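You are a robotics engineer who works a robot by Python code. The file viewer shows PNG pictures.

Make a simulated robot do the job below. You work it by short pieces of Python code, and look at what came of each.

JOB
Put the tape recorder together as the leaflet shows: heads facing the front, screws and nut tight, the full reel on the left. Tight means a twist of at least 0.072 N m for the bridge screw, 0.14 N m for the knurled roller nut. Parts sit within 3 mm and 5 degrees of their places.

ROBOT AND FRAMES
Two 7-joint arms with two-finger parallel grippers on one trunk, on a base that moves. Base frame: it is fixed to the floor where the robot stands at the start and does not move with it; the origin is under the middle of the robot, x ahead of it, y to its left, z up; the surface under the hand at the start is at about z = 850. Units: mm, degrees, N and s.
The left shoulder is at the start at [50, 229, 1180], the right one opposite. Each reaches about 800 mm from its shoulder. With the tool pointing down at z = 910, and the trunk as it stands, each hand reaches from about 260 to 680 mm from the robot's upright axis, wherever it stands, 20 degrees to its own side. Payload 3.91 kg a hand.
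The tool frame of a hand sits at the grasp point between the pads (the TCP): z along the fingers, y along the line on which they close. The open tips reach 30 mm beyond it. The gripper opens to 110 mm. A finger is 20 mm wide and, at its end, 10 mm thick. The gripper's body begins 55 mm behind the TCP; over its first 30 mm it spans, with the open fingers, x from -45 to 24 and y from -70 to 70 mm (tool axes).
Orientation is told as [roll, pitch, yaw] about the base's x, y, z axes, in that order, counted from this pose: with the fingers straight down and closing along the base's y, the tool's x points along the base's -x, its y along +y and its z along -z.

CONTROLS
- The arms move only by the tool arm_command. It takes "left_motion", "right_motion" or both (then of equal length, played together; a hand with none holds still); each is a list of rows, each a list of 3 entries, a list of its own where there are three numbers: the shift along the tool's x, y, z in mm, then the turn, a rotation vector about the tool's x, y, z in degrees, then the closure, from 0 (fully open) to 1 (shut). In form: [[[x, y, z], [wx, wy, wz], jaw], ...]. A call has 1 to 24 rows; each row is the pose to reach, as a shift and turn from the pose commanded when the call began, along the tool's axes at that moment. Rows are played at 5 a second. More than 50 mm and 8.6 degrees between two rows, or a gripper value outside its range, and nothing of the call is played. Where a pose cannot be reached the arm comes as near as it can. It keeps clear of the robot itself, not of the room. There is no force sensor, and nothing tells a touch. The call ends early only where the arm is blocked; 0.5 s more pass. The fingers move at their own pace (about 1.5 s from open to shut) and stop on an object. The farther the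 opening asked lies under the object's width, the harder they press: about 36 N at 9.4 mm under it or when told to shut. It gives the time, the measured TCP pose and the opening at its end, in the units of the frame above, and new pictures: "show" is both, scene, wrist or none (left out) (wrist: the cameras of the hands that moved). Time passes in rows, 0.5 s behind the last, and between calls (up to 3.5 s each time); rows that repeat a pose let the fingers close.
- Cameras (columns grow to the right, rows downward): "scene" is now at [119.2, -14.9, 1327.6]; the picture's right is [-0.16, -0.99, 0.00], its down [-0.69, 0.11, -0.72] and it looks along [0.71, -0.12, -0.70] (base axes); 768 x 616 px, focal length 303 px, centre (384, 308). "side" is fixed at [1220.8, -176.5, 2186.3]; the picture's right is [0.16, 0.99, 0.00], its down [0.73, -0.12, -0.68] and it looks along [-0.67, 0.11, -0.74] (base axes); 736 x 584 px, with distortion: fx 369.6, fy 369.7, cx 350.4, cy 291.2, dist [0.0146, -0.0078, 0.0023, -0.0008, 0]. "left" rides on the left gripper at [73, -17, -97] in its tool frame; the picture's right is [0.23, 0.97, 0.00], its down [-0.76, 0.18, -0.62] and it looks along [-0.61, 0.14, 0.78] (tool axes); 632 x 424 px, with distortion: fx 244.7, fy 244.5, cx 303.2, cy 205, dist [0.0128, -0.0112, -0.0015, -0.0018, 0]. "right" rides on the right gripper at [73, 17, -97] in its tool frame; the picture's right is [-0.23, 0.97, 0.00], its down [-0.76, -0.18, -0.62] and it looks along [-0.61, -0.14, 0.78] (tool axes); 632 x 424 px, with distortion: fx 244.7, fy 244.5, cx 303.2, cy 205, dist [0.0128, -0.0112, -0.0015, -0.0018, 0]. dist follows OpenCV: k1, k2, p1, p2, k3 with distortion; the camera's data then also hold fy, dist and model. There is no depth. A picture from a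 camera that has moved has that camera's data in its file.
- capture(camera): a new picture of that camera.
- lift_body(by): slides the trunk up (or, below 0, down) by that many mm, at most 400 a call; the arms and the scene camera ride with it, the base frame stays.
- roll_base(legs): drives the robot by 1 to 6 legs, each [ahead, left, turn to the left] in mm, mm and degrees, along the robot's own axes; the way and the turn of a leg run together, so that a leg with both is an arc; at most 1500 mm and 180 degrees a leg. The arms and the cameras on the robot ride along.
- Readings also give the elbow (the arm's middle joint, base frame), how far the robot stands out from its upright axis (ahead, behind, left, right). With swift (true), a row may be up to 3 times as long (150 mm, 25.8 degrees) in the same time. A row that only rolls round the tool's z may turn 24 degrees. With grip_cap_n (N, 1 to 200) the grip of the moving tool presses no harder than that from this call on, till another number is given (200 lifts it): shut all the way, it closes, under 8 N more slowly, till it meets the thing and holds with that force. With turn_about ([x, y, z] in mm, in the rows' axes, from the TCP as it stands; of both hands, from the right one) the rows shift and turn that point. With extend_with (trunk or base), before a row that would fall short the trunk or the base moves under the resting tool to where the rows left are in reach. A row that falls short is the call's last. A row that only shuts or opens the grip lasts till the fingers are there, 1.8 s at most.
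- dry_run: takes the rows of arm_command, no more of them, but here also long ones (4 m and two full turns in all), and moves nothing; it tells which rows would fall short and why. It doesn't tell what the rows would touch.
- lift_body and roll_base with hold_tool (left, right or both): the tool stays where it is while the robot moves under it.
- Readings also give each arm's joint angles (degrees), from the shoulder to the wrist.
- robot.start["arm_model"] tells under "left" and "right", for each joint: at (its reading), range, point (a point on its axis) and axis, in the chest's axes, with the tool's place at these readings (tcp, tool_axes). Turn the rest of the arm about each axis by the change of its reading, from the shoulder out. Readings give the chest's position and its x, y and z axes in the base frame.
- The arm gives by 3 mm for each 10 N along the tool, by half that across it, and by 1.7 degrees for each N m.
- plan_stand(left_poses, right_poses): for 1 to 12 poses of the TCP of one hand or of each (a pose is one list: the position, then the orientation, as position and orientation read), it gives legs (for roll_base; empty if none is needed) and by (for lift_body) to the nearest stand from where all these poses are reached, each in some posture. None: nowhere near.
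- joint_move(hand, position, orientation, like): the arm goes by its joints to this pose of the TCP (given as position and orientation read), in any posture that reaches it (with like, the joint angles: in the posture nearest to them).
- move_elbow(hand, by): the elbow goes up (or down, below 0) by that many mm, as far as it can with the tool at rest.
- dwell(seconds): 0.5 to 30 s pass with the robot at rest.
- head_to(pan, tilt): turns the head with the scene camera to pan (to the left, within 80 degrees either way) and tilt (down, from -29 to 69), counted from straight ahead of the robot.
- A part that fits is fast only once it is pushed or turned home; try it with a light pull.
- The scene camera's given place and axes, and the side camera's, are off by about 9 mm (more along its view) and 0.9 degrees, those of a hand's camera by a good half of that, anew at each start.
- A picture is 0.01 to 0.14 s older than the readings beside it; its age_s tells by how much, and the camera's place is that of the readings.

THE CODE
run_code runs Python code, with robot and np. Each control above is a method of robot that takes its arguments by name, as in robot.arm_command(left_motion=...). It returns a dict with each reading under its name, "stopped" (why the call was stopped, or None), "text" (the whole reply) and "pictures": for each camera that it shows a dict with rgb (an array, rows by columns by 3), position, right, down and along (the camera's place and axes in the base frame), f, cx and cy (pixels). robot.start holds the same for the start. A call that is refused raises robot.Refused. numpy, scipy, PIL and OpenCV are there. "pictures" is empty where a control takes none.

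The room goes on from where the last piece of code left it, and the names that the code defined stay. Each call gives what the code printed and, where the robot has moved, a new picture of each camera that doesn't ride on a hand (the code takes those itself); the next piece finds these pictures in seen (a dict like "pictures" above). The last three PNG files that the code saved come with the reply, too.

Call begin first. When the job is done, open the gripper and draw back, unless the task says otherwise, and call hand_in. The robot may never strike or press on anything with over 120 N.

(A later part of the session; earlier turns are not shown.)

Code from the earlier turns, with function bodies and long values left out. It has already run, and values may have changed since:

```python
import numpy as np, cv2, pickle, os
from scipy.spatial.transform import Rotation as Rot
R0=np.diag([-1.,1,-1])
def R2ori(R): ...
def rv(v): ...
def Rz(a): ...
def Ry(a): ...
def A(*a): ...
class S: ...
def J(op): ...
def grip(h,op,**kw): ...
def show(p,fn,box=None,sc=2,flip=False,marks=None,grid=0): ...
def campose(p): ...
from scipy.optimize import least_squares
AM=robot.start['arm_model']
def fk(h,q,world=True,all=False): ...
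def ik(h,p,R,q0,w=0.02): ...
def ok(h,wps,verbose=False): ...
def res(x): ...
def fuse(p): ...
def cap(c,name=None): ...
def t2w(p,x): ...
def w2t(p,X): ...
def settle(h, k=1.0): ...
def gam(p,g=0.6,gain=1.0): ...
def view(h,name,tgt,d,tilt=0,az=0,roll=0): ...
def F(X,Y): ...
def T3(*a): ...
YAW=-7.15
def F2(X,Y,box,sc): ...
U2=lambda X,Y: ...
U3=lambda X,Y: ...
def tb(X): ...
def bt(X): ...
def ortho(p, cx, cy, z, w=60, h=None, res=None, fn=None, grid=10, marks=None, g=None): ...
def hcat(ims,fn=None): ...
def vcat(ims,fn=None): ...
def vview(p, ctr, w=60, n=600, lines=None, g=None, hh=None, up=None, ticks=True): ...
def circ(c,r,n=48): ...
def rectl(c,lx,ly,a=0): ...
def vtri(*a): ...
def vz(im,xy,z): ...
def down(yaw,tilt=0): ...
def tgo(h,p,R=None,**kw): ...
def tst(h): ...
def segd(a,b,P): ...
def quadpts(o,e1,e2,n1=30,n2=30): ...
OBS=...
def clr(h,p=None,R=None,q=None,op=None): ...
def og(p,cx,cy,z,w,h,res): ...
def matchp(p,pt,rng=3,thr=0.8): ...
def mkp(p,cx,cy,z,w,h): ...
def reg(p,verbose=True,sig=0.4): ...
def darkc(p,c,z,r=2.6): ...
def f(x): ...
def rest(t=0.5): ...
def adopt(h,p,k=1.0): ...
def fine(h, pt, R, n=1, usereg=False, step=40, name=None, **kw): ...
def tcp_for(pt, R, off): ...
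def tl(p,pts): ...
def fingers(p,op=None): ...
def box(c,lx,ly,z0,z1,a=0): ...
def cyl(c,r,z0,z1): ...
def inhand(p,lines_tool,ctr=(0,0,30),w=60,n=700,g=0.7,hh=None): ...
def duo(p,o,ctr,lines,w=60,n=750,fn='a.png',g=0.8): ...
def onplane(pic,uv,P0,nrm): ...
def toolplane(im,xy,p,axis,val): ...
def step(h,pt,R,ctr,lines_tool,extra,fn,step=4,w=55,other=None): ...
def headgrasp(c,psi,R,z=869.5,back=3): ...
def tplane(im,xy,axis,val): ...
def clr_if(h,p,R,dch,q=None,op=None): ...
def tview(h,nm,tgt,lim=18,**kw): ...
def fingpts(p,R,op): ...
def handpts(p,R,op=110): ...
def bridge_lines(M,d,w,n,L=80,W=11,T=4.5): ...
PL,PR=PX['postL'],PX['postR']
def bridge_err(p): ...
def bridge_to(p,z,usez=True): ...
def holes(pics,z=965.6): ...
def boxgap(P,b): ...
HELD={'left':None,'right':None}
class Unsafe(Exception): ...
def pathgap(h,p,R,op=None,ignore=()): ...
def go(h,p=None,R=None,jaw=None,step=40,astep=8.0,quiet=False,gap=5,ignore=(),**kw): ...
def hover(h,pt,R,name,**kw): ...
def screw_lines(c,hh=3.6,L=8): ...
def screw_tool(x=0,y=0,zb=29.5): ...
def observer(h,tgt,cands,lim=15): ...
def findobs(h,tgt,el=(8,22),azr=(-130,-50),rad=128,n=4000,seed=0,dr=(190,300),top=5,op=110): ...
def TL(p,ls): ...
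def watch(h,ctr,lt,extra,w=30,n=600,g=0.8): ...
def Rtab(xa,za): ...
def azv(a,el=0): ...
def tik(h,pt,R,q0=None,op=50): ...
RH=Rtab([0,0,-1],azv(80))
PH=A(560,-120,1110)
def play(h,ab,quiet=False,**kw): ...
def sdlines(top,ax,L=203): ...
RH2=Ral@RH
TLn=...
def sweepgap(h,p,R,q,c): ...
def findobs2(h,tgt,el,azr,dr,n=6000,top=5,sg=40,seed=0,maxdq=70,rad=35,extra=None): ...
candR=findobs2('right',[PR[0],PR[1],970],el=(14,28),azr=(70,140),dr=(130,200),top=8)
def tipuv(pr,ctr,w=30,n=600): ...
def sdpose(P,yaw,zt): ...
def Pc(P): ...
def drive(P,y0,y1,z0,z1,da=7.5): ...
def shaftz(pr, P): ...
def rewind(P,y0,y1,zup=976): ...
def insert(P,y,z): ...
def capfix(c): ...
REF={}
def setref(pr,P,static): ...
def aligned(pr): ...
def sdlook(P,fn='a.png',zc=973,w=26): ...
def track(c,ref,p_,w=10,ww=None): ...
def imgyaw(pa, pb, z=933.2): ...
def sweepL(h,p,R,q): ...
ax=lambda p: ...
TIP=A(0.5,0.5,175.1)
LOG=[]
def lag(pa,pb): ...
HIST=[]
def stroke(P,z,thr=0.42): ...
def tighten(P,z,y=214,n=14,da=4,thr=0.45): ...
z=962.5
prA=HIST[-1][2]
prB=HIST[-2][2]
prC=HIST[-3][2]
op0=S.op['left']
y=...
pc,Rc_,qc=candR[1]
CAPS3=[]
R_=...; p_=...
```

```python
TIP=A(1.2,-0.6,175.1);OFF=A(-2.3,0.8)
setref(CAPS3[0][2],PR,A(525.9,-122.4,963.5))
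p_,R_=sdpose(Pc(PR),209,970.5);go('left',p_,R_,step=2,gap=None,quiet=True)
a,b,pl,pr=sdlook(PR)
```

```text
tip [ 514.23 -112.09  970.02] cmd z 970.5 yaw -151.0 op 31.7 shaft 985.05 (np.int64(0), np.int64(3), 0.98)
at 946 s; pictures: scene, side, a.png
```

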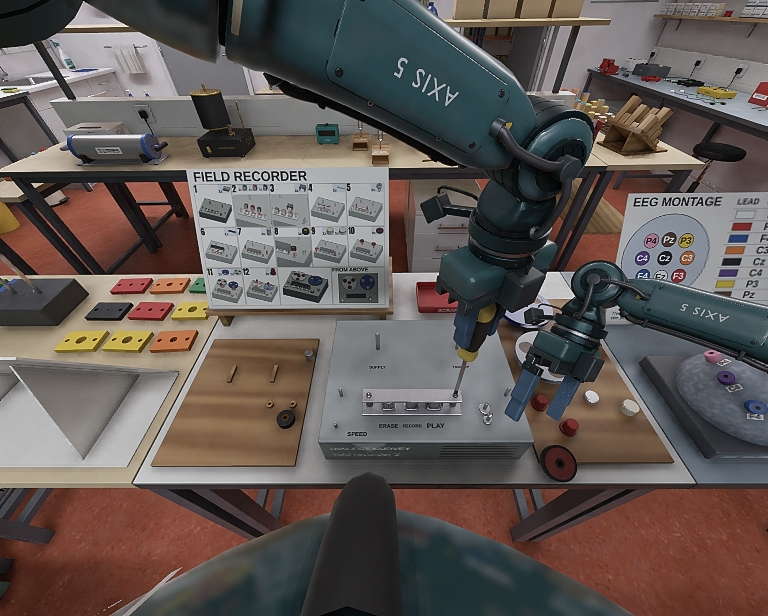

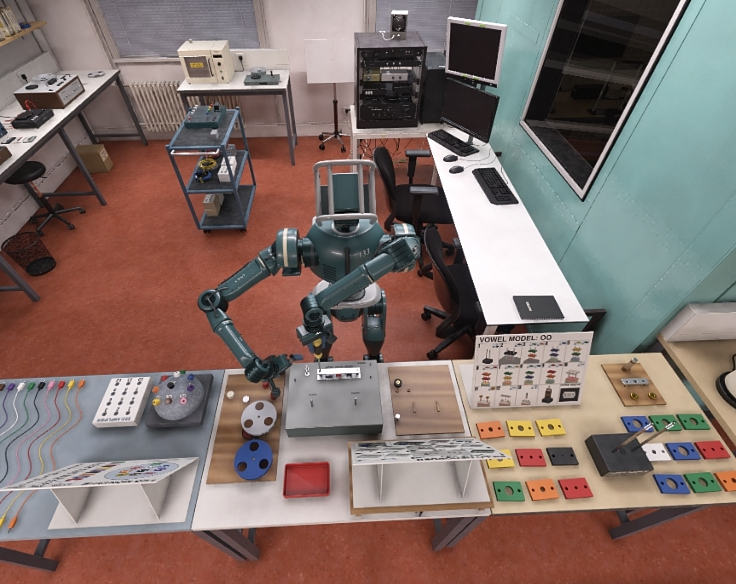

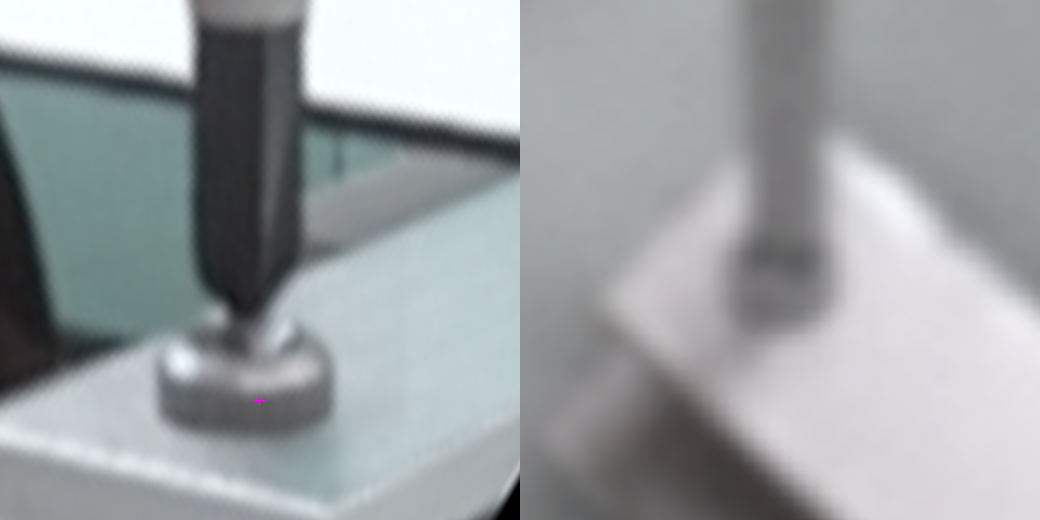

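```python
z=962.8;y=209;insert(PR,y,z);a1,b,pl0,pr=sdlook(PR,fn=None);op0=S.op['left'];HR=[]
for k in range(40):
    drive(PR,y,y-2.5,z,z,da=1.3);y-=2.5;rest();p=cap('left');pr,sh=aligned(cap('right'));HR.append((y,p,pr))
    print(y,round(Rot.from_matrix(p['tR']@p['cR'].T).as_rotvec(degrees=True)[2],2),S.op['left'],shaftz(pr,PR))
    if S.op['left']>op0+0.25: break
a2,b,pl,pr=sdlook(PR,fn=None)
hcat([i.crop((120,0,400,520)) for i in (a1,a2)]+[vview(q_,tl(q_,[0,0,40]),w=70,hh=120,n=300,up=tb(q_['tR']@A(-1,0,0))) for q_ in(pl0,pl)],'a.png')
```

```text
tip [ 514.34 -112.78  967.19] cmd z 962.8 yaw -151.0 op 31.7 shaft 981.14 (np.int64(3), np.int64(6), 0.98)
206.5 0.22 31.7 981.24
204.0 0.58 31.7 981.22
201.5 0.38 31.7 981.21
199.0 0.53 31.7 981.22
196.5 0.6 31.7 981.2
194.0 0.55 31.7 981.18
191.5 0.51 31.7 981.17
189.0 0.59 31.7 981.2
186.5 0.66 31.7 981.05
184.0 0.66 31.7 981.18
181.5 0.52 31.7 981.13
179.0 0.82 31.7 981.15
176.5 0.61 31.7 981.19
174.0 0.64 31.7 981.05
171.5 0.44 31.7 981.15
169.0 0.57 31.8 981.11
166.5 0.58 31.8 981.17
164.0 0.52 31.8 981.1
161.5 0.5 31.8 981.02
159.0 0.84 31.8 981.04
156.5 0.65 31.8 981.11
154.0 0.67 31.8 981.13
151.5 0.84 31.8 981.14
149.0 0.98 31.8 981.15
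146.5 0.95 31.8 981.15
144.0 0.52 31.8 981.18
141.5 0.69 31.8 981.17
139.0 0.93 31.8 981.14
136.5 1.08 32.1 981.13
tip [ 515.51 -111.95  965.93] cmd z 962.8 yaw 137.6 op 32.1 shaft 981.12 (np.int64(3), np.int64(10), 0.94)
at 984 s; pictures: scene, side, a.png
```

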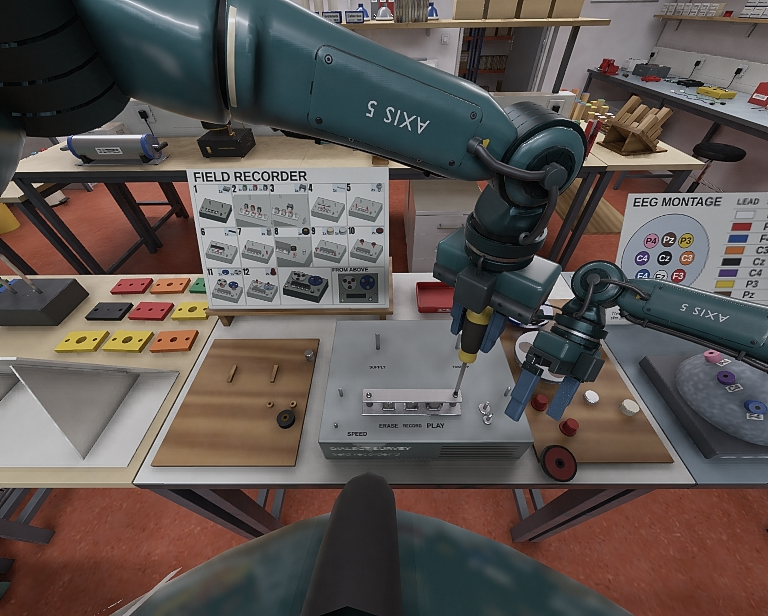

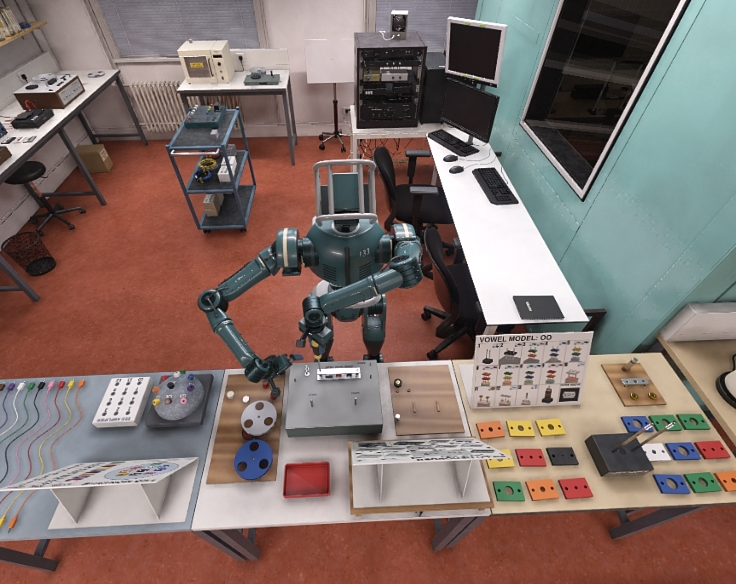

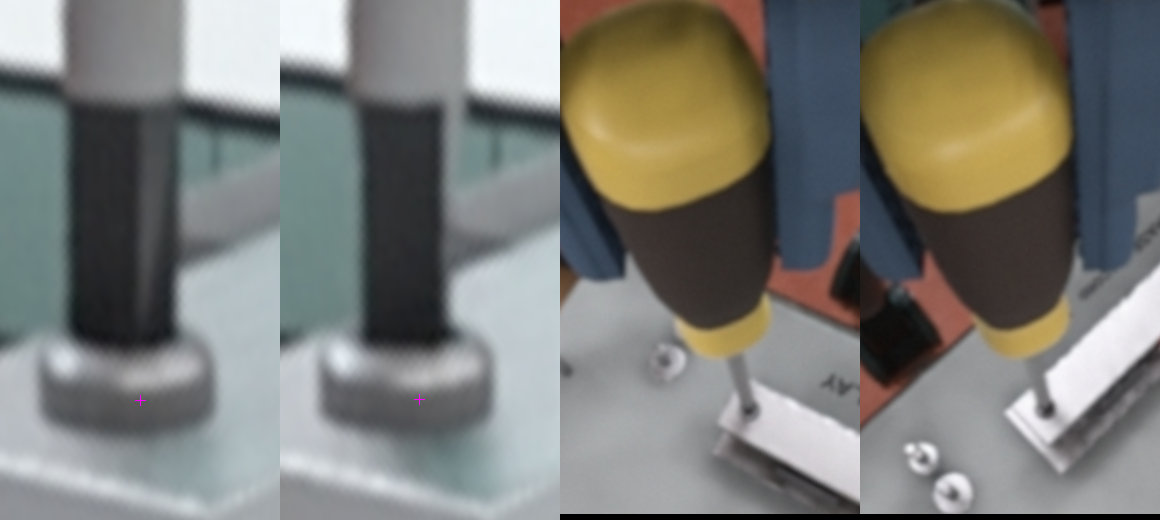

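```python
p_,R_=sdpose(Pc(PR),y,978);go('left',p_,R_,step=2,gap=None,quiet=True,grip_cap_n=20)
a,b,pl,pr=sdlook(PR)
p_,R_=sdpose(Pc(PR),y,1010);go('left',p_,R_,step=15,gap=None,quiet=True);rest();settle('left');tst('left')
print([k for k in S.pics])
```

```text
NOTE clock: 985.4
left_position: [497.3, -175.3, 1142.0]
left_orientation: [0.2, -0.4, 130.0]
left_opening: 32.1
left_joint angles: [118.9, -8.0, -109.7, 85.3, -57.5, 71.6, 39.2]
left_elbow: [473.1, 114.2, 1418.1]
right_position: [462.5, -300.7, 980.1]
right_orientation: [-35.4, -19.5, -156.3]
right_opening: 110.0
right_joint angles: [63.5, 58.0, -81.6, 95.9, -67.8, 90.7, 10.5]
right_elbow: [295.2, -51
tip [ 514.91 -111.87  966.48] cmd z 978.0 yaw 137.1 op 32.1 shaft 981.01 (np.int64(-18), np.int64(-10), 0.97)
left table p [ 512.87 -110.73 1185.3 ] aim [ 513.28 -110.64 1185.12] yaw 136.4 rp [-0.1  0. ] op 32.1 q [ 122   -7 -106   83  -55   77   37] elb [ 449.  179. 1434.]
['sc0', 'sd0', 'leaf0', 'L00', 'L01', 'L02', 'L03', 'L04', 'L14', 'L13', 'L12', 'L11', 'L10', 'L258', 'L2137', 'L2236', 'L2356', 'sv1', 'sv2', 'sd1', 'CL0', 'CL1', 'CL2', 'CL3', 'CL4', 'CL5', 'CL6', 'CL7', 'CL8', 'CL9', 'CL10', 'CL11', 'CL12', 'CL13', 'CL14', 'CR0', 'CR1', 'CR2', 'CR3', 'CR4', 'CR5', 'CR6', 'CR7', 'CR8', 'CR9', 'CR10', 'CR11', 'CR12', 'CR13', 'CR14', 'rb1', 'rb2', 'rb3', 'dk1', 'dk2', 'dk3', 'lb1', 'lb2', 'under1', 'under2', 'under3', 'hd1', 'hd2', 'scL', 'sd2', 'dk4', 'dk5', 'dk6', 'dk7', 'dk8', 'sh1', 'br1', 'br2', 'bh1', 'sc1', 'sc2', 'bh2', 'rs1', 'rs2', 'rs3', 'sd_a', 'sd_c', 'sd_now', 'sd_h', 'sd_g0', 'sd_g1', 'sd_l1', 'sd_r', 'sd_l', 'sd_r2', 'sd_r3', 'sd_l2', 'sd_r4', 'sd_l3', 'sd_l4', 't0', 'o0']
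at 987 s; pictures: scene, side, a.png
```

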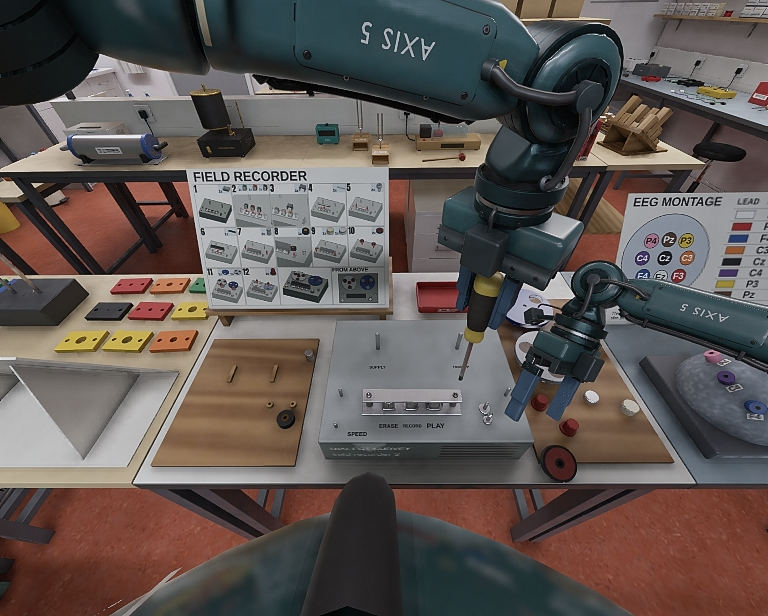

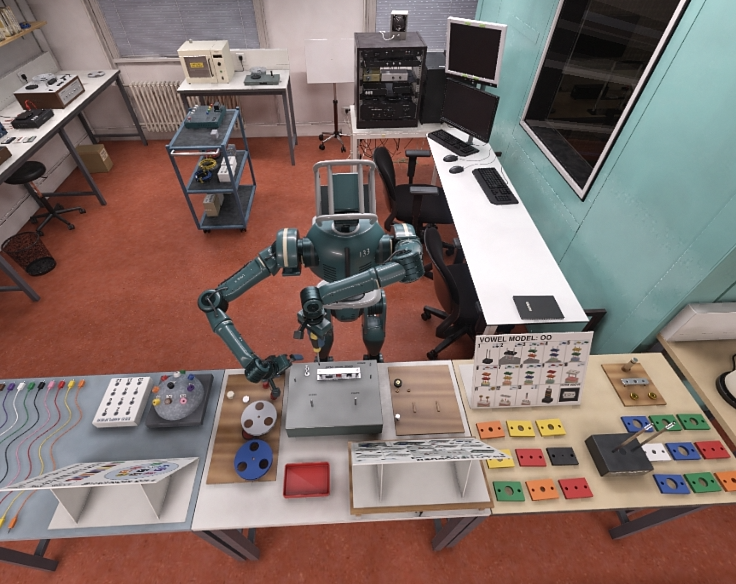

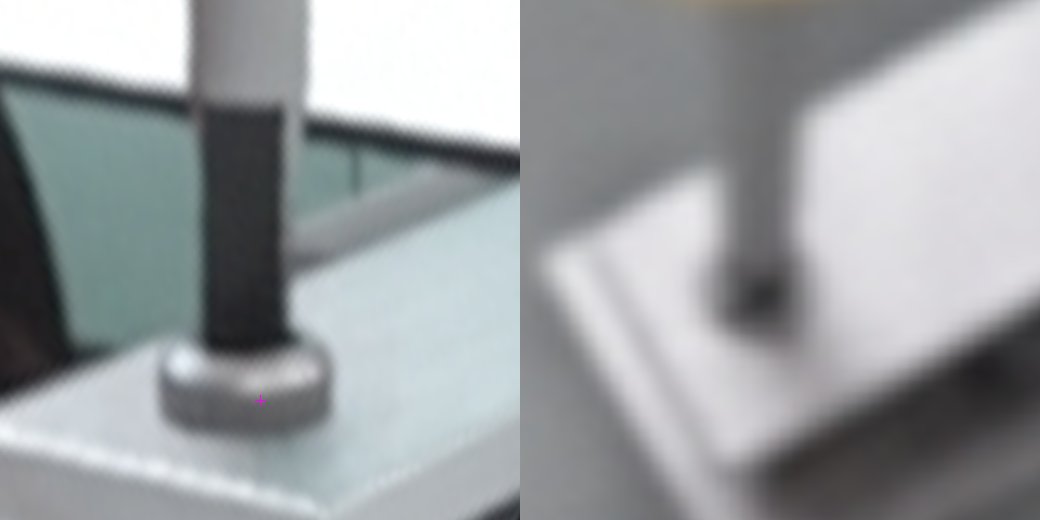

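```python
pr=cap('right');pl=cap('left');ref=dict(HR[0][2]);ref['tp'],ref['tR']=REF['pr']['tp'],REF['pr']['tR']
C={'capst':A(507,-164.5,950),'guide':A(533,-207,950),'corner':REF['static'],'head':A(PR[0],PR[1],966),'cap':A(555,-310,875)}
for nm,p_ in(('last tight',HR[-1][2]),('stuck',LOG[-1][1]),('now',pr)):
    print(nm,*[f"{k} {track(c,ref,p_)}" for k,c in C.items()])
reg(pl)
q=dict(pr);q['tp'],q['tR']=ref['tp'],ref['tR']
hcat([vview(p_,[PR[0],PR[1]-8,955],w=70,n=600,g=0.8) for p_ in(ref,q)],'a.png')
hcat([vview(q_,tl(q_,[0,0,40]),w=70,hh=120,n=400,up=tb(q_['tR']@A(-1,0,0))) for q_ in(HR[-1][1],LOG[-1][0],pl)],'b.png')
```

```text
last tight capst [ 0.02 -0.04] guide [ 0.06 -0.15] corner [-0.01 -0.08] head [-0.11 -0.02] cap [0.11 0.04]
stuck capst [-0.62 -1.03] guide [-0.34 -1.63] corner [-1.05 -1.09] head [-1.18 -0.9 ] cap [0.57 0.2 ]
now capst [-0.15 -0.48] guide [-0.15 -0.68] corner [-0.11 -0.9 ] head [-0.42 -0.54] cap [-0.01 -0.  ]
reg ['RECORD', 'SUPPLY'] shift [0.46 0.05 0.1 ] px 0.05
at 987 s; pictures: a.png, b.png
```

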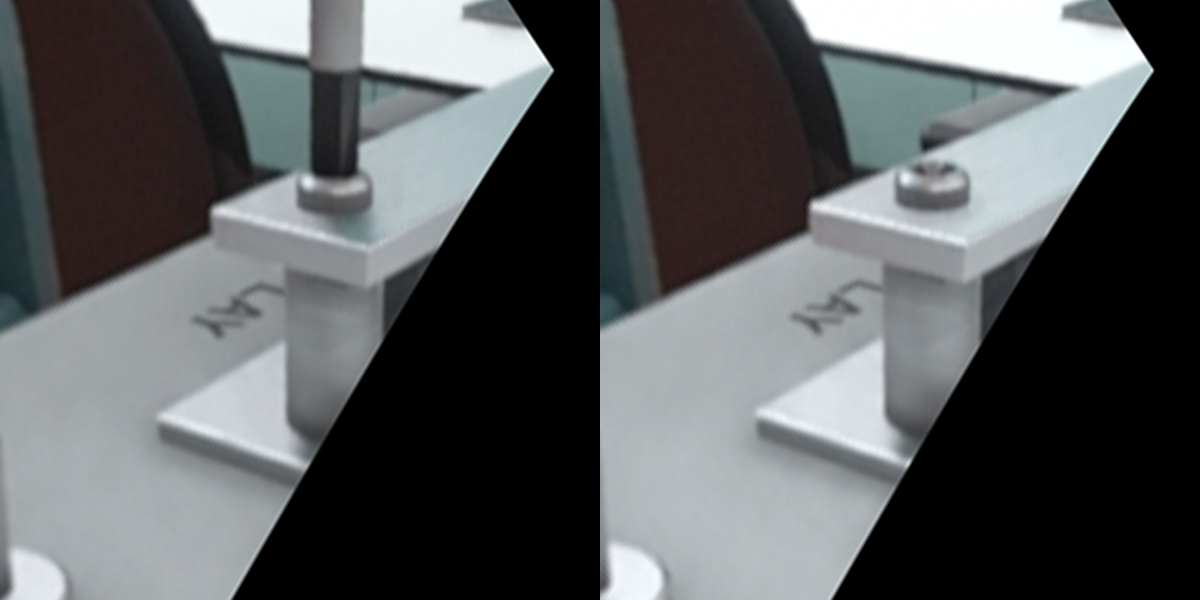

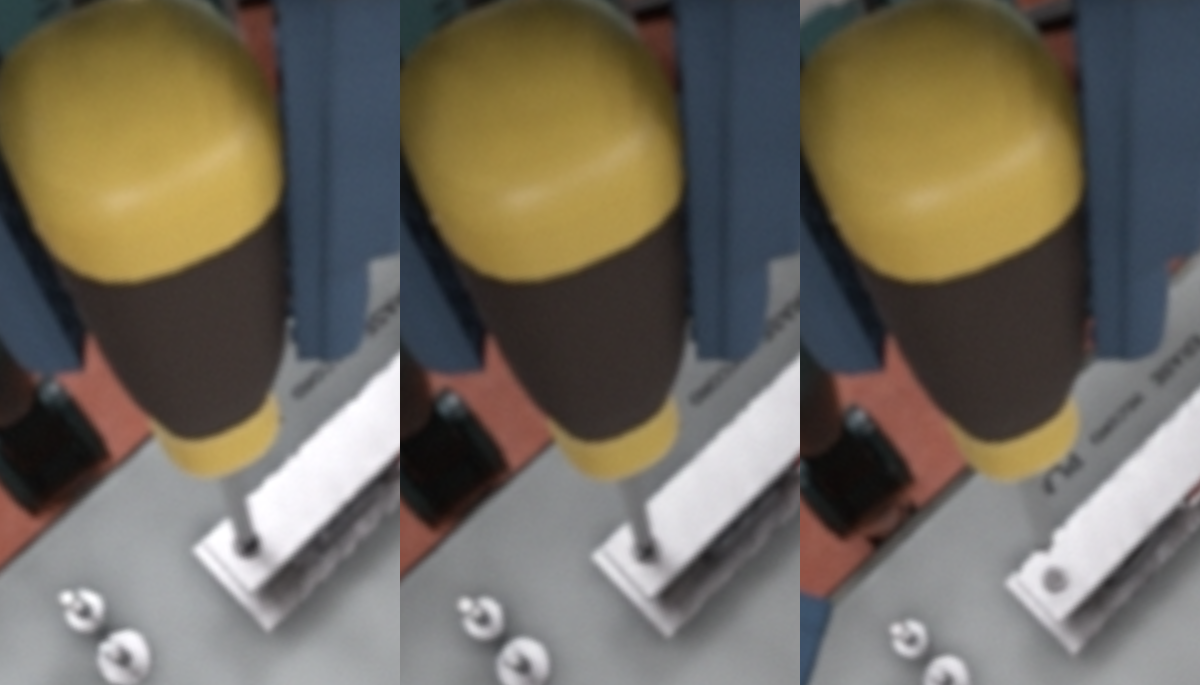

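```python
ims=[show(gam(S.pics[k],0.6),'a.png',sc=1.6) for k in('under1','under2','under3')]
for k,i,f in zip(('under1','under2','under3'),ims,'abc'):
    p=S.pics[k];print(k,p['cam'],tb(campose(p)[0]),tb(p['tp']),R2ori(p['tR']),np.round(p['q']));i.save(f+'.png')
print({k:(tb(v).min(0) if False else v.min(0),v.max(0)) for k,v in OBS.items()})
```

```text
under1 left [522.5  278.89 921.03] [640.87 271.7  918.94] [  5.9  -51.46 -22.9 ] [  91.   66. -119.  120. -163.   43. -100.]
under2 left [576.32 288.99 915.37] [694.41 278.2  913.13] [  6.02 -51.37 -24.74] [  92.   60. -118.  107. -157.   35. -104.]
under3 left [574.27 223.6  917.48] [687.7  257.71 911.37] [  5.88 -49.47  -2.69] [  87.   50. -112.  110. -155.   64.  -87.]
{'vowel': (array([474., 450., 855.]), array([ 630.,  870., 1119.])), 'leaflet': (array([762., -17., 912.]), array([ 919.,  425., 1184.])), 'eeg': (array([ 790., -940.,  852.]), array([ 942., -520., 1116.])), 'shelf': (array([759.4, -17. , 850. ]), array([768.7, 425. , 911. ]))}
at 987 s; pictures: a.png, b.png, c.png
```

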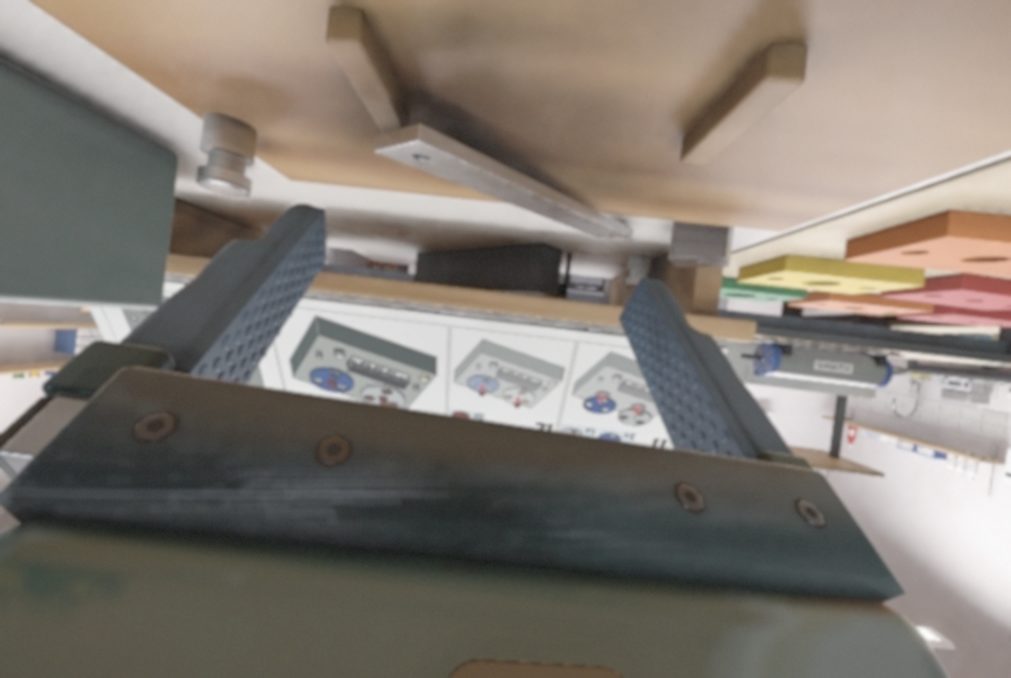

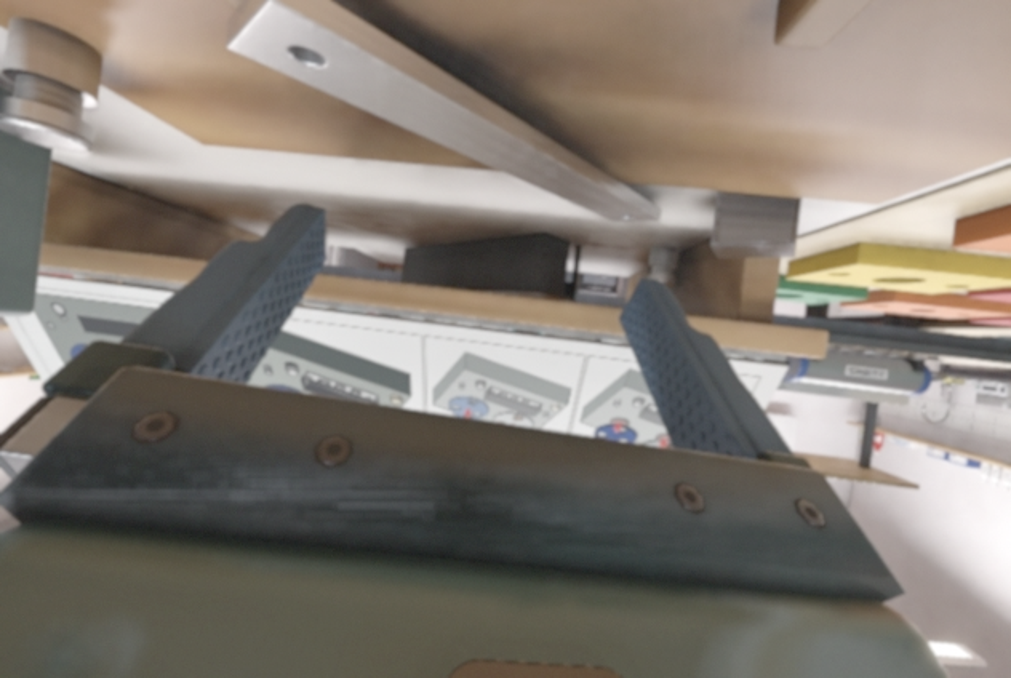

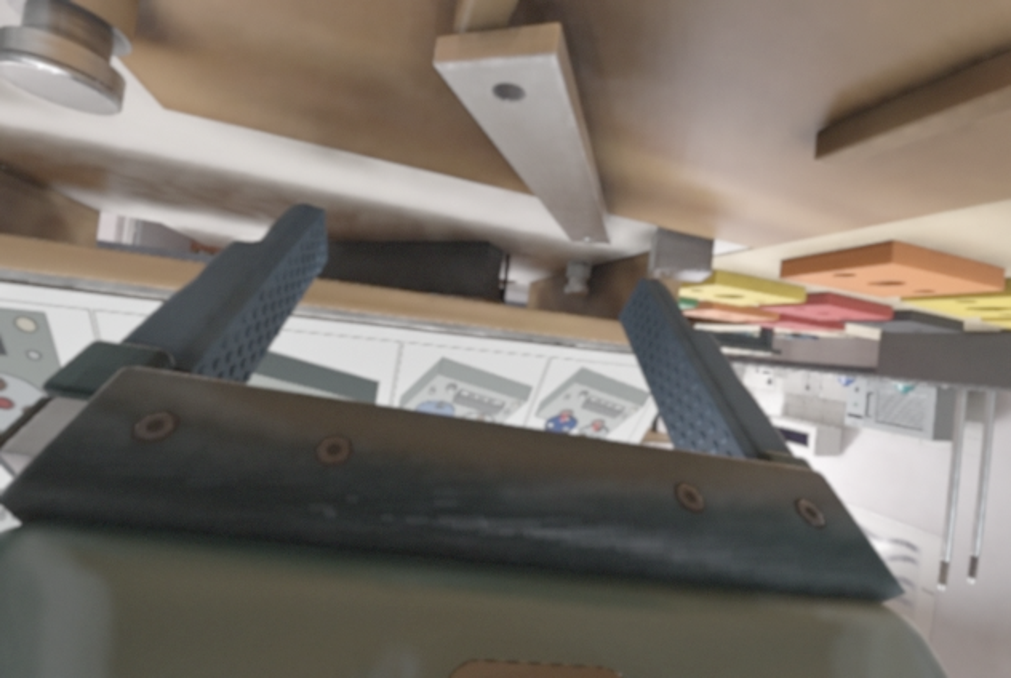

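```python
go('right',S.cp['right']+bt([10,-50,70]),quiet=True,step=30)
tgo('right',[600,-380,1090],down(-190),quiet=True,step=35)
tgo('left',[563.9,-99,1185],down(70),quiet=True,step=25)
pl=fine('left',[563.9,-99,1162.5],down(-20),n=1,name='ho2');tst('left')
pb=bt(PH)-RH[:,2]*110
go('right',pb,RH,jaw=J(56),quiet=True,step=30)
pr=fine('right',tb(pb),RH,n=1,name='ho2r');tst('right')
Lt=sdlines(A(0,0,-30),A(1.2,-0.6,205))
vview(pr,tl(pl,[0,0,60]),w=170,n=750,lines=TLn(pl,Lt),g=0.7).save('a.png')
print(w2t(pr,t2w(pl,[0.5,-0.2,52.5])))
```

```text
fine err [ 0.91 -0.12  0.37] [-0.28 -0.02  0.04] 
 fine err [-0.07  0.16  0.19] [-0.29 -0.05  0.12] 
left table p [ 564.43  -99.12 1162.8 ] aim [ 563.9  -99.  1162.5] yaw -19.8 rp [-0.1 -0.2] op 32.1 q [ 105   -4  -94   76  -74   88 -121] elb [ 484.  191. 1356.]
 fine err [-0.52 -0.07 -0.06] [-0.1   0.2  -0.07] 
right table p [ 539.59 -228.11 1110.  ] aim [ 540.9  -228.33 1110.  ] yaw 27.7 rp [ 52.2 -89.8] op 56.5 q [ 43  79 -69 105   1  55  63] elb [ 254. -530. 1227.]
[ -0.61  -0.03 131.32]
at 1001 s; pictures: scene, side, a.png
```

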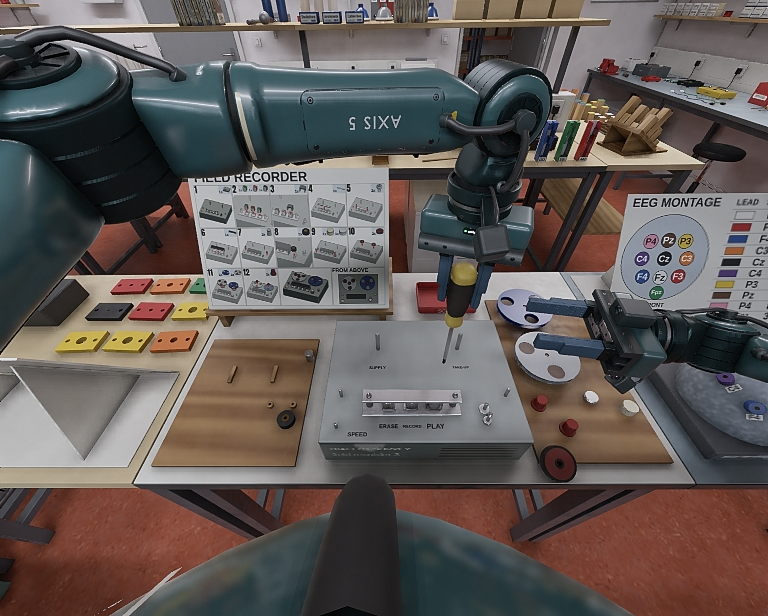

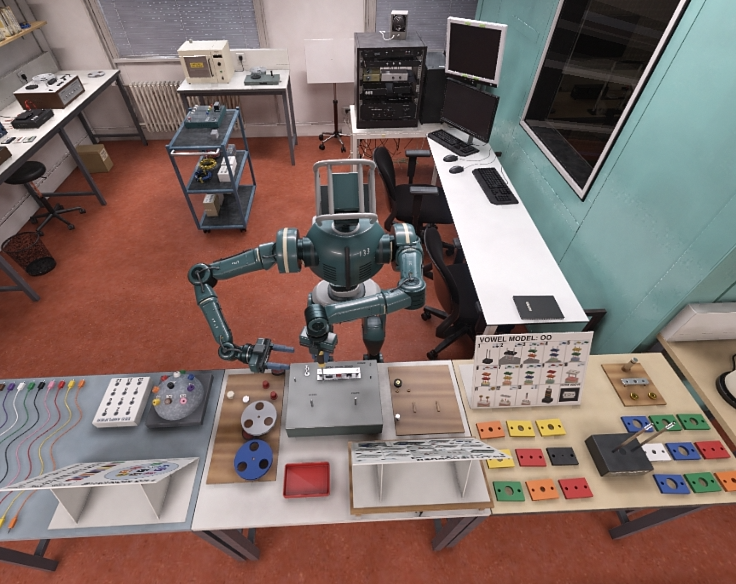

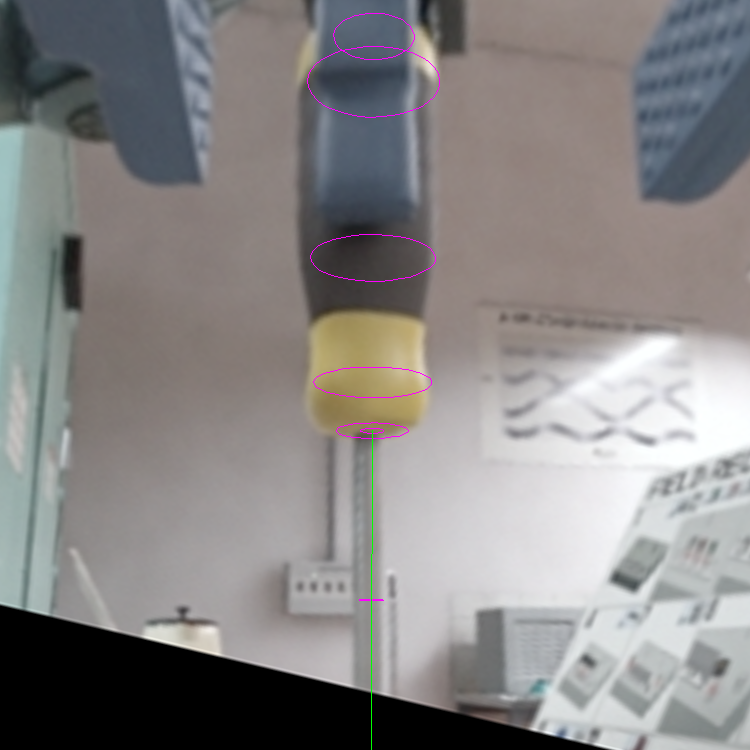

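```python
cS=tl(pl,[0.5,-0.2,52.5]);PH2=tcp_for(cS,RH2,[0,0,20.5]);print(PH2)
pr=fine('right',PH2,RH2,n=1,step=15);print(w2t(pr,bt(cS)))
grip('right',0,grip_cap_n=30);rest();pr1=cap('right')
if 24<S.op['right']<31:
    grip('left',56);rest();pr2=cap('right','ho2c');print(S.op)
    hcat([show(gam(p_,0.7),'a.png',box=(200,0,450,260),sc=2) for p_ in(S.pics['sd_r'],pr1,pr2)],'a.png')
```

```text
[ 559.81 -119.28 1111.01]
 fine err [-0.1   0.17 -0.41] [ 0.19 -0.01 -0.18] 
 fine err [-0.1   0.17 -0.46] [ 0.23 -0.01 -0.14] 
[-0.38 -0.08 20.33]
right p [ 539.6 -187.2 1111.5] o [  1.4 -87.4  71.2] op 27.4 q [ 53  67 -76 112  -6  35  70] cmd-p [ 1.01 -0.84 -0.49]
left p [ 548.1 -167.  1162. ] o [ -0.1  -0.1 -27.1] op 55.9 q [ 105   -4  -94   76  -74   88 -121] cmd-p [-0.91 -1.42  0.5 ]
{'left': 55.9, 'right': 27.4}
at 1008 s; pictures: scene, side, a.png
```

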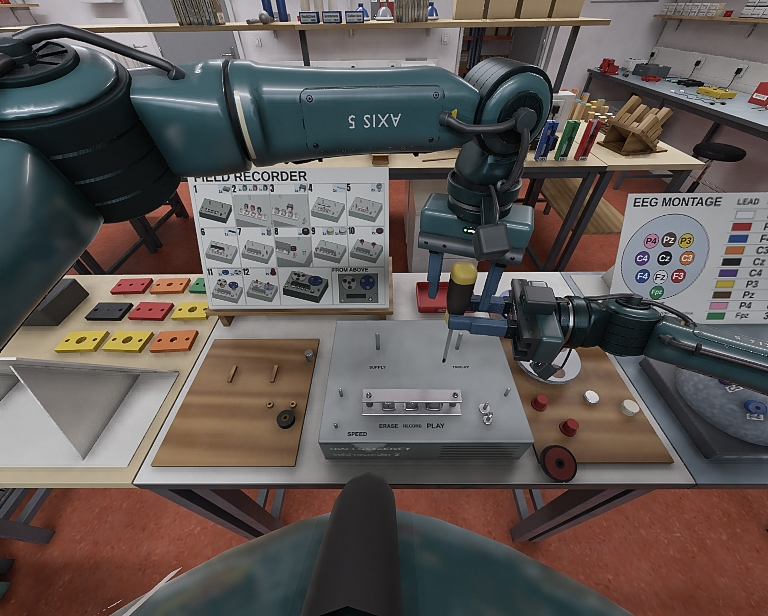

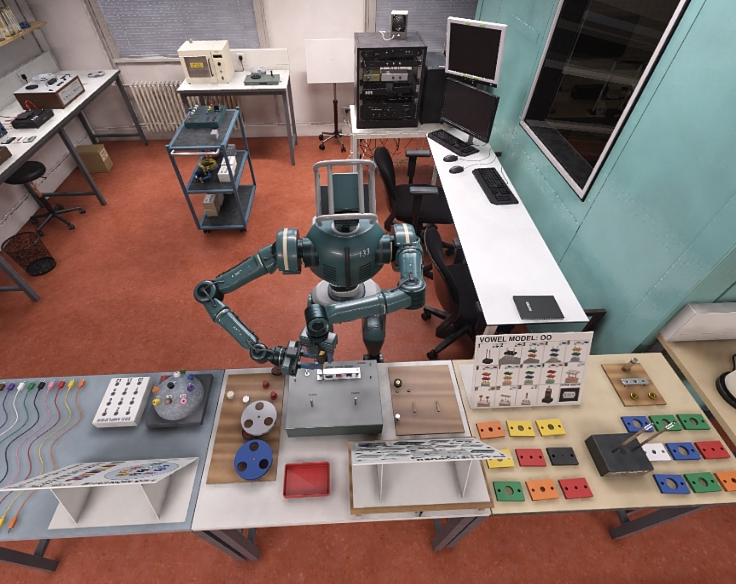

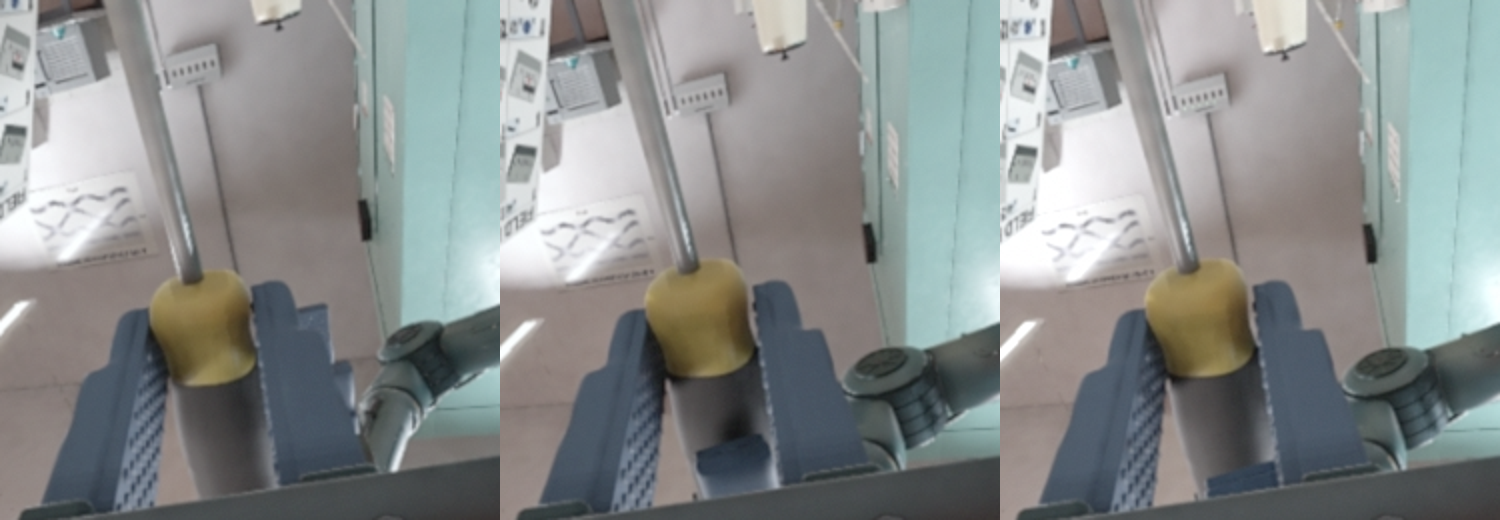

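```python
HELD['left']=None
tgo('left',[563.9,-99,1240],down(-20),quiet=True,step=20)
tgo('left',[540,60,1240],down(20),quiet=True,step=35);tst('left')
BETA=61.  # angle between tool z and the stick
SA=A(-np.sin(np.radians(BETA)),0,np.cos(np.radians(BETA)))   # stick direction in the left tool frame
GP=A(0,0,17.)
pr=cap('right','ho3');top=tl(pr,[-82.5,0,17.2]);axs=tl(pr,[17.5,0,21.2])-top;axs/=np.linalg.norm(axs);print(top,axs)
for az in(-100,-10):
    RG=Rtab([0,0,1],azv(az,-(90-BETA)));print(tb(RG@SA))
    PG=tcp_for(top+axs*24,RG,GP)
    for q0 in([100,30,-95,110,-80,80,0],[60,60,-80,110,0,40,-70],[60,60,-80,110,-90,40,70]):
        print(az,PG,tik('left',PG,RG,q0))
def rake(tip,az,pitch=9.,L=181.):
    R=Rz(YAW+az)@Ry(-(90-BETA-pitch))@R0
    return tcp_for(tip,R,GP+SA*L),R
for tip,az in(([885,322,856],-23),([850,280,856],-40),([800,240,856],-55),([870,385,856],5),([865,388,856],40)):
    p_,R_=rake(tip,az);print(tip,az,p_,tik('left',p_,R_,[90,50,-100,110,-90,85,-100],op=32))
```

```text
left table p [ 539.93   60.78 1240.5 ] aim [ 540.   60. 1240.] yaw 20.0 rp [ 0.2 -0.2] op 55.9 q [116  25 -92 100 -66  94 -84] elb [ 446.  346. 1400.]
[ 563.7   -97.86 1192.6 ] [-0. -0. -1.]
[-0. -0. -1.]
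-100 [ 566.23  -83.33 1176.84] (array([ 74.,  24., -71.,  97., -68.,  52., -40.]), np.float64(0.01), array([ 469.,  345., 1203.]), {'vowel': (72, 421)})
-100 [ 566.23  -83.33 1176.84] (array([  99.,   25., -102.,   97.,  -32.,   35.,  -61.]), np.float64(0.01), array([ 473.,  351., 1314.]), {})
-100 [ 566.23  -83.33 1176.84] (array([ 68.,  22., -63.,  97., -75.,  59., -38.]), np.float64(0.02), array([ 464.,  333., 1173.]), {'vowel': (67, 421)})
[ 0.  0. -1.]
-10 [ 549.01  -95.39 1176.84] (array([  87.,   -1.,  -89.,  116., -153.,  105.,   96.]), np.float64(0.02), array([ 498.,  212., 1259.]), {})
-10 [ 549.01  -95.39 1176.84] (array([101.,  -2., -98., 116.,  38., -97., -72.]), np.float64(0.02), array([ 493.,  207., 1332.]), {})
-10 [ 549.01  -95.39 1176.84] (array([  95.,   -1.,  -95.,  116., -146.,  101.,  103.]), np.float64(0.01), array([ 497.,  211., 1301.]), {})
[885, 322, 856] -23 [715.09 394.12 900.29] (array([  86.,   50., -124.,   74.,  -90.,   33., -172.]), np.float64(35.03), array([ 397.,  462., 1251.]), {'vowel': (15, 17), 'leaflet': (77, 39), 'shelf': (78, 34)})
[850, 280, 856] -40 [708.6  398.65 900.29] (array([  98.,   46., -147.,   82.,  -93.,   18., -172.]), np.float64(75.43), array([ 410.,  450., 1291.]), {'vowel': (25, 14), 'leaflet': (96, 54), 'shelf': (95, 49)})
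[800, 240, 856] -55 [694.13 391.2  900.29] (array([  98.,   48., -147.,   87., -107.,   16., -172.]), np.float64(100.33), array([ 403.,  458., 1288.]), {'vowel': (12, 13), 'leaflet': (110, 71), 'shelf': (109, 66)})
[870, 385, 856] 5 [686.12 368.91 900.29] (array([  77.,   53., -107.,   80., -109.,   46., -137.]), np.float64(0.01), array([ 381.,  471., 1223.]), {'vowel': (0, 49), 'leaflet': (88, 63), 'shelf': (88, 56)})
[865, 388, 856] 40 [723.6  269.35 900.29] (array([  77.,   32., -107.,   70., -115.,   62.,  -91.]), np.float64(0.01), array([ 452.,  383., 1209.]), {'vowel': (53, 157), 'leaflet': (49, 7), 'shelf': (56, 6)})
at 1011 s; pictures: scene, side
```

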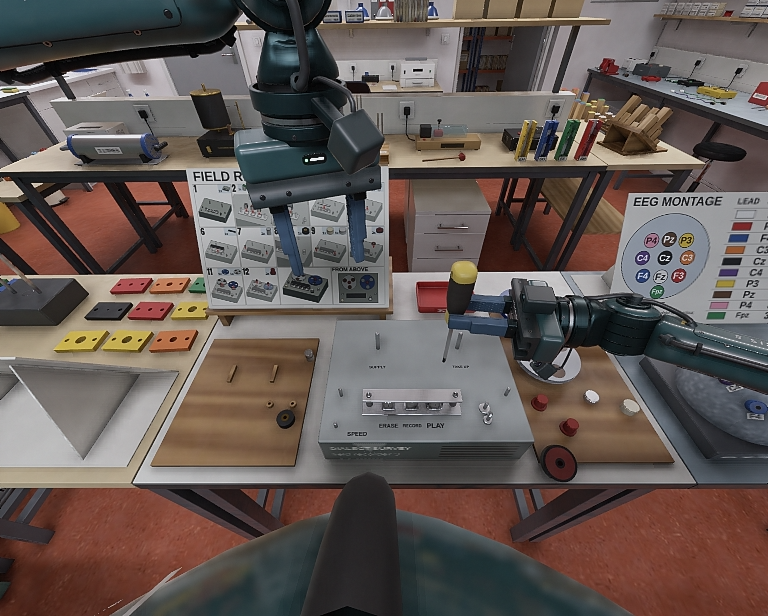

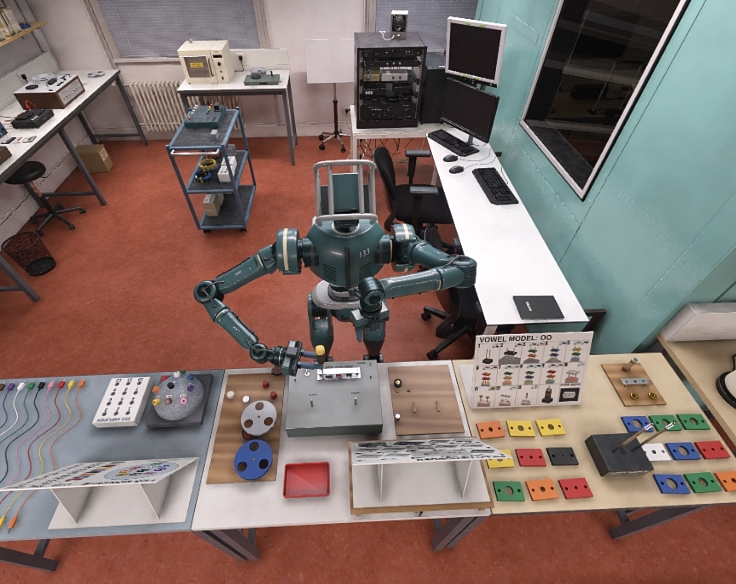

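```python
SA=A(np.sin(np.radians(BETA)),0,np.cos(np.radians(BETA)))
def rake(tip,az,pitch=9.,L=181.):
    R=Rz(YAW+az)@Ry(-(90-BETA-pitch))@Rz(180)@R0
    return tcp_for(tip,R,GP+SA*L),R
def ikz(h,p,R,q0,ez):
    rg=np.array(AM[h]['range']);q0=np.clip(np.array(q0,float),rg[:,0]+1,rg[:,1]-1)
    def f(q):
        pp,RR,J_=fk(h,q,all=True);return np.r_[pp-p,5*Rot.from_matrix(RR.T@R).as_rotvec(degrees=True),0.05*(J_[3][2]-ez),0.002*(q-q0)]
    s=least_squares(f,q0,bounds=(rg[:,0],rg[:,1]));return s.x,np.linalg.norm(s.fun[:6])
for tip,az in(([885,322,856],-23),([850,280,856],-40),([800,240,856],-55),([870,385,856],5),([865,388,856],40)):
    p_,R_=rake(tip,az);print(tip,az,p_,tb(R_@SA))
    for ez in(1230,1280,1330):
        q,e=ikz('left',bt(p_),R_,[90,50,-100,110,-90,85,30],ez);print('   ',tik('left',p_,R_,q,op=32))
RG=Rtab([0,0,-1],azv(-100,-(90-BETA)));PG=tcp_for(top+axs*24,RG,GP);print(tb(RG@SA),PG,tik('left',PG,RG,[99,25,-102,97,-32,35,110]))
```

```text
[885, 322, 856] -23 [715.09 394.12 900.29] [ 0.91 -0.39 -0.16]
    (array([  80.,   49., -114.,   63.,  -76.,   40.,  -14.]), np.float64(0.0), array([ 398.,  457., 1230.]), {'vowel': (8, 74), 'leaflet': (61, 27), 'shelf': (65, 20)})
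    (array([  95.,   40., -147.,   63.,  -42.,   27.,  -27.]), np.float64(0.0), array([ 431.,  427., 1279.]), {'vowel': (44, 74), 'leaflet': (61, 27), 'shelf': (65, 20)})
    (array([  95.,   40., -147.,   63.,  -43.,   27.,  -27.]), np.float64(0.0), array([ 431.,  427., 1278.]), {'vowel': (44, 74), 'leaflet': (61, 27), 'shelf': (65, 20)})
[850, 280, 856] -40 [708.6  398.65 900.29] [ 0.76 -0.63 -0.16]
    (array([  80.,   49., -115.,   59.,  -63.,   43.,  -42.]), np.float64(0.0), array([ 399.,  456., 1230.]), {'vowel': (8, 63), 'leaflet': (62, 26), 'shelf': (65, 20)})
    (array([  93.,   41., -147.,   59.,  -29.,   34.,  -56.]), np.float64(0.0), array([ 429.,  429., 1273.]), {'vowel': (40, 63), 'leaflet': (62, 26), 'shelf': (65, 20)})
    (array([  93.,   41., -147.,   59.,  -29.,   34.,  -56.]), np.float64(0.0), array([ 429.,  429., 1273.]), {'vowel': (40, 63), 'leaflet': (62, 26), 'shelf': (65, 20)})
[800, 240, 856] -55 [694.13 391.2  900.29] [ 0.57 -0.81 -0.16]
    (array([  80.,   49., -115.,   59.,  -58.,   47.,  -60.]), np.float64(0.0), array([ 397.,  458., 1230.]), {'vowel': (7, 48), 'leaflet': (69, 31), 'shelf': (71, 31)})
    (array([  93.,   41., -147.,   59.,  -25.,   38.,  -74.]), np.float64(0.0), array([ 427.,  431., 1273.]), {'vowel': (38, 48), 'leaflet': (69, 31), 'shelf': (71, 31)})
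    (array([  93.,   41., -147.,   59.,  -25.,   38.,  -74.]), np.float64(0.0), array([ 427.,  431., 1273.]), {'vowel': (38, 48), 'leaflet': (69, 31), 'shelf': (71, 31)})
[870, 385, 856] 5 [686.12 368.91 900.29] [ 0.98  0.09 -0.16]
    (array([  79.,   52., -111.,   80., -108.,   44.,   43.]), np.float64(0.0), array([ 384.,  470., 1230.]), {'vowel': (4, 35), 'leaflet': (88, 63), 'shelf': (88, 56)})
    (array([  95.,   45., -138.,   80.,  -96.,   31.,   48.]), np.float64(0.0), array([ 414.,  447., 1280.]), {'vowel': (37, 35), 'leaflet': (88, 63), 'shelf': (88, 56)})
    (array([  99.,   42., -147.,   80.,  -91.,   27.,   48.]), np.float64(0.0), array([ 425.,  433., 1295.]), {'vowel': (48, 35), 'leaflet': (88, 63), 'shelf': (88, 56)})
[865, 388, 856] 40 [723.6  269.35 900.29] [ 0.76  0.63 -0.16]
    (array([  82.,   30., -116.,   70., -109.,   58.,   92.]), np.float64(0.0), array([ 460.,  376., 1230.]), {'vowel': (72, 157), 'leaflet': (49, 14), 'shelf': (56, 6)})
    (array([  94.,   22., -141.,   70.,  -91.,   44.,   95.]), np.float64(0.0), array([ 480.,  339., 1280.]), {'leaflet': (49, 14), 'shelf': (56, 6)})
    (array([  96.,   19., -147.,   70.,  -87.,   41.,   95.]), np.float64(0.0), array([ 484.,  327., 1290.]), {'leaflet': (49, 14), 'shelf': (56, 6)})
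[-0. -0. -1.] [ 566.23  -83.33 1176.84] (array([ 100.,   25., -104.,   97.,  -29.,   34.,  116.]), np.float64(0.0), array([ 473.,  350., 1321.]), {})
at 1011 s; pictures: none, as the robot has not moved
```

```python
def simpath(h,wps,q=None,op=None,n=6):
    q=np.array(S.q[h] if q is None else q);p0,Ra=S.cp[h],S.cR[h]
    for p,R in wps:
        w=Rot.from_matrix(Ra.T@R).as_rotvec(degrees=True);worst=999;emax=0
        for t in np.linspace(0,1,n+1)[1:]:
            q,e=ik(h,p0+(p-p0)*t,Ra@rv(w*t),q);c=clr(h,p0+(p-p0)*t,Ra@rv(w*t),q,op);worst=min([worst]+[min(v) for v in c.values()]);emax=max(emax,e)
        print(tb(p).round(),np.round(q),'err',round(emax,1),'clr',worst);p0,Ra=p,R
    return q
pre=bt(PG)-RG[:,2]*90
W=[(bt([545,60,1240]),down(150)),(pre,RG),(bt(PG),RG)]
simpath('left',W);print(ok('left',W))
go('left',*W[0],quiet=True);go('left',*W[1],quiet=True,step=30)
pl=fine('left',tb(pre),RG,n=1,name='ho4');tst('left')
pr=cap('right');top=tl(pr,[-82.5,0,17.2]);axs=tl(pr,[17.5,0,21.2])-top;axs/=np.linalg.norm(axs)
vview(pl,top+axs*60,w=170,n=750,lines=sdlines(top,axs,205),g=0.7).save('a.png')
```

```text
[ 545.   60. 1240.] [ 131.   21. -112.   99.  -53.   81.   37.] err 0.0 clr 999
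[ 580.   -6. 1220.] [ 116.   33. -118.   98.   -6.   42.   99.] err 0.0 clr 999
[ 566.  -83. 1177.] [ 110.   22. -117.   97.   -5.   31.   98.] err 0.0 clr 999
left hand would fall short: row 2, 3 (row 2: joint 7 at its end (1 is at the shoulder); short by 11.0 mm and 35.0 degrees; another posture of the arm reaches the last pose; with extend_with the robot looks for a place from which the rows are in reach)
False
 fine err [ 0.61  0.13 -0.06] [-0.13  0.19 -0.24] 
 fine err [ 0.61  0.06 -0.03] [-0.13  0.16 -0.26] 
left table p [ 580.49   -6.2  1220.4 ] aim [ 579.9    -5.81 1220.48] yaw -100.0 rp [ -0.3 -61.1] op 55.9 q [ 115   34 -117   98   -7   43  100] elb [ 432.  390. 1381.]
at 1020 s; pictures: scene, side, a.png
```

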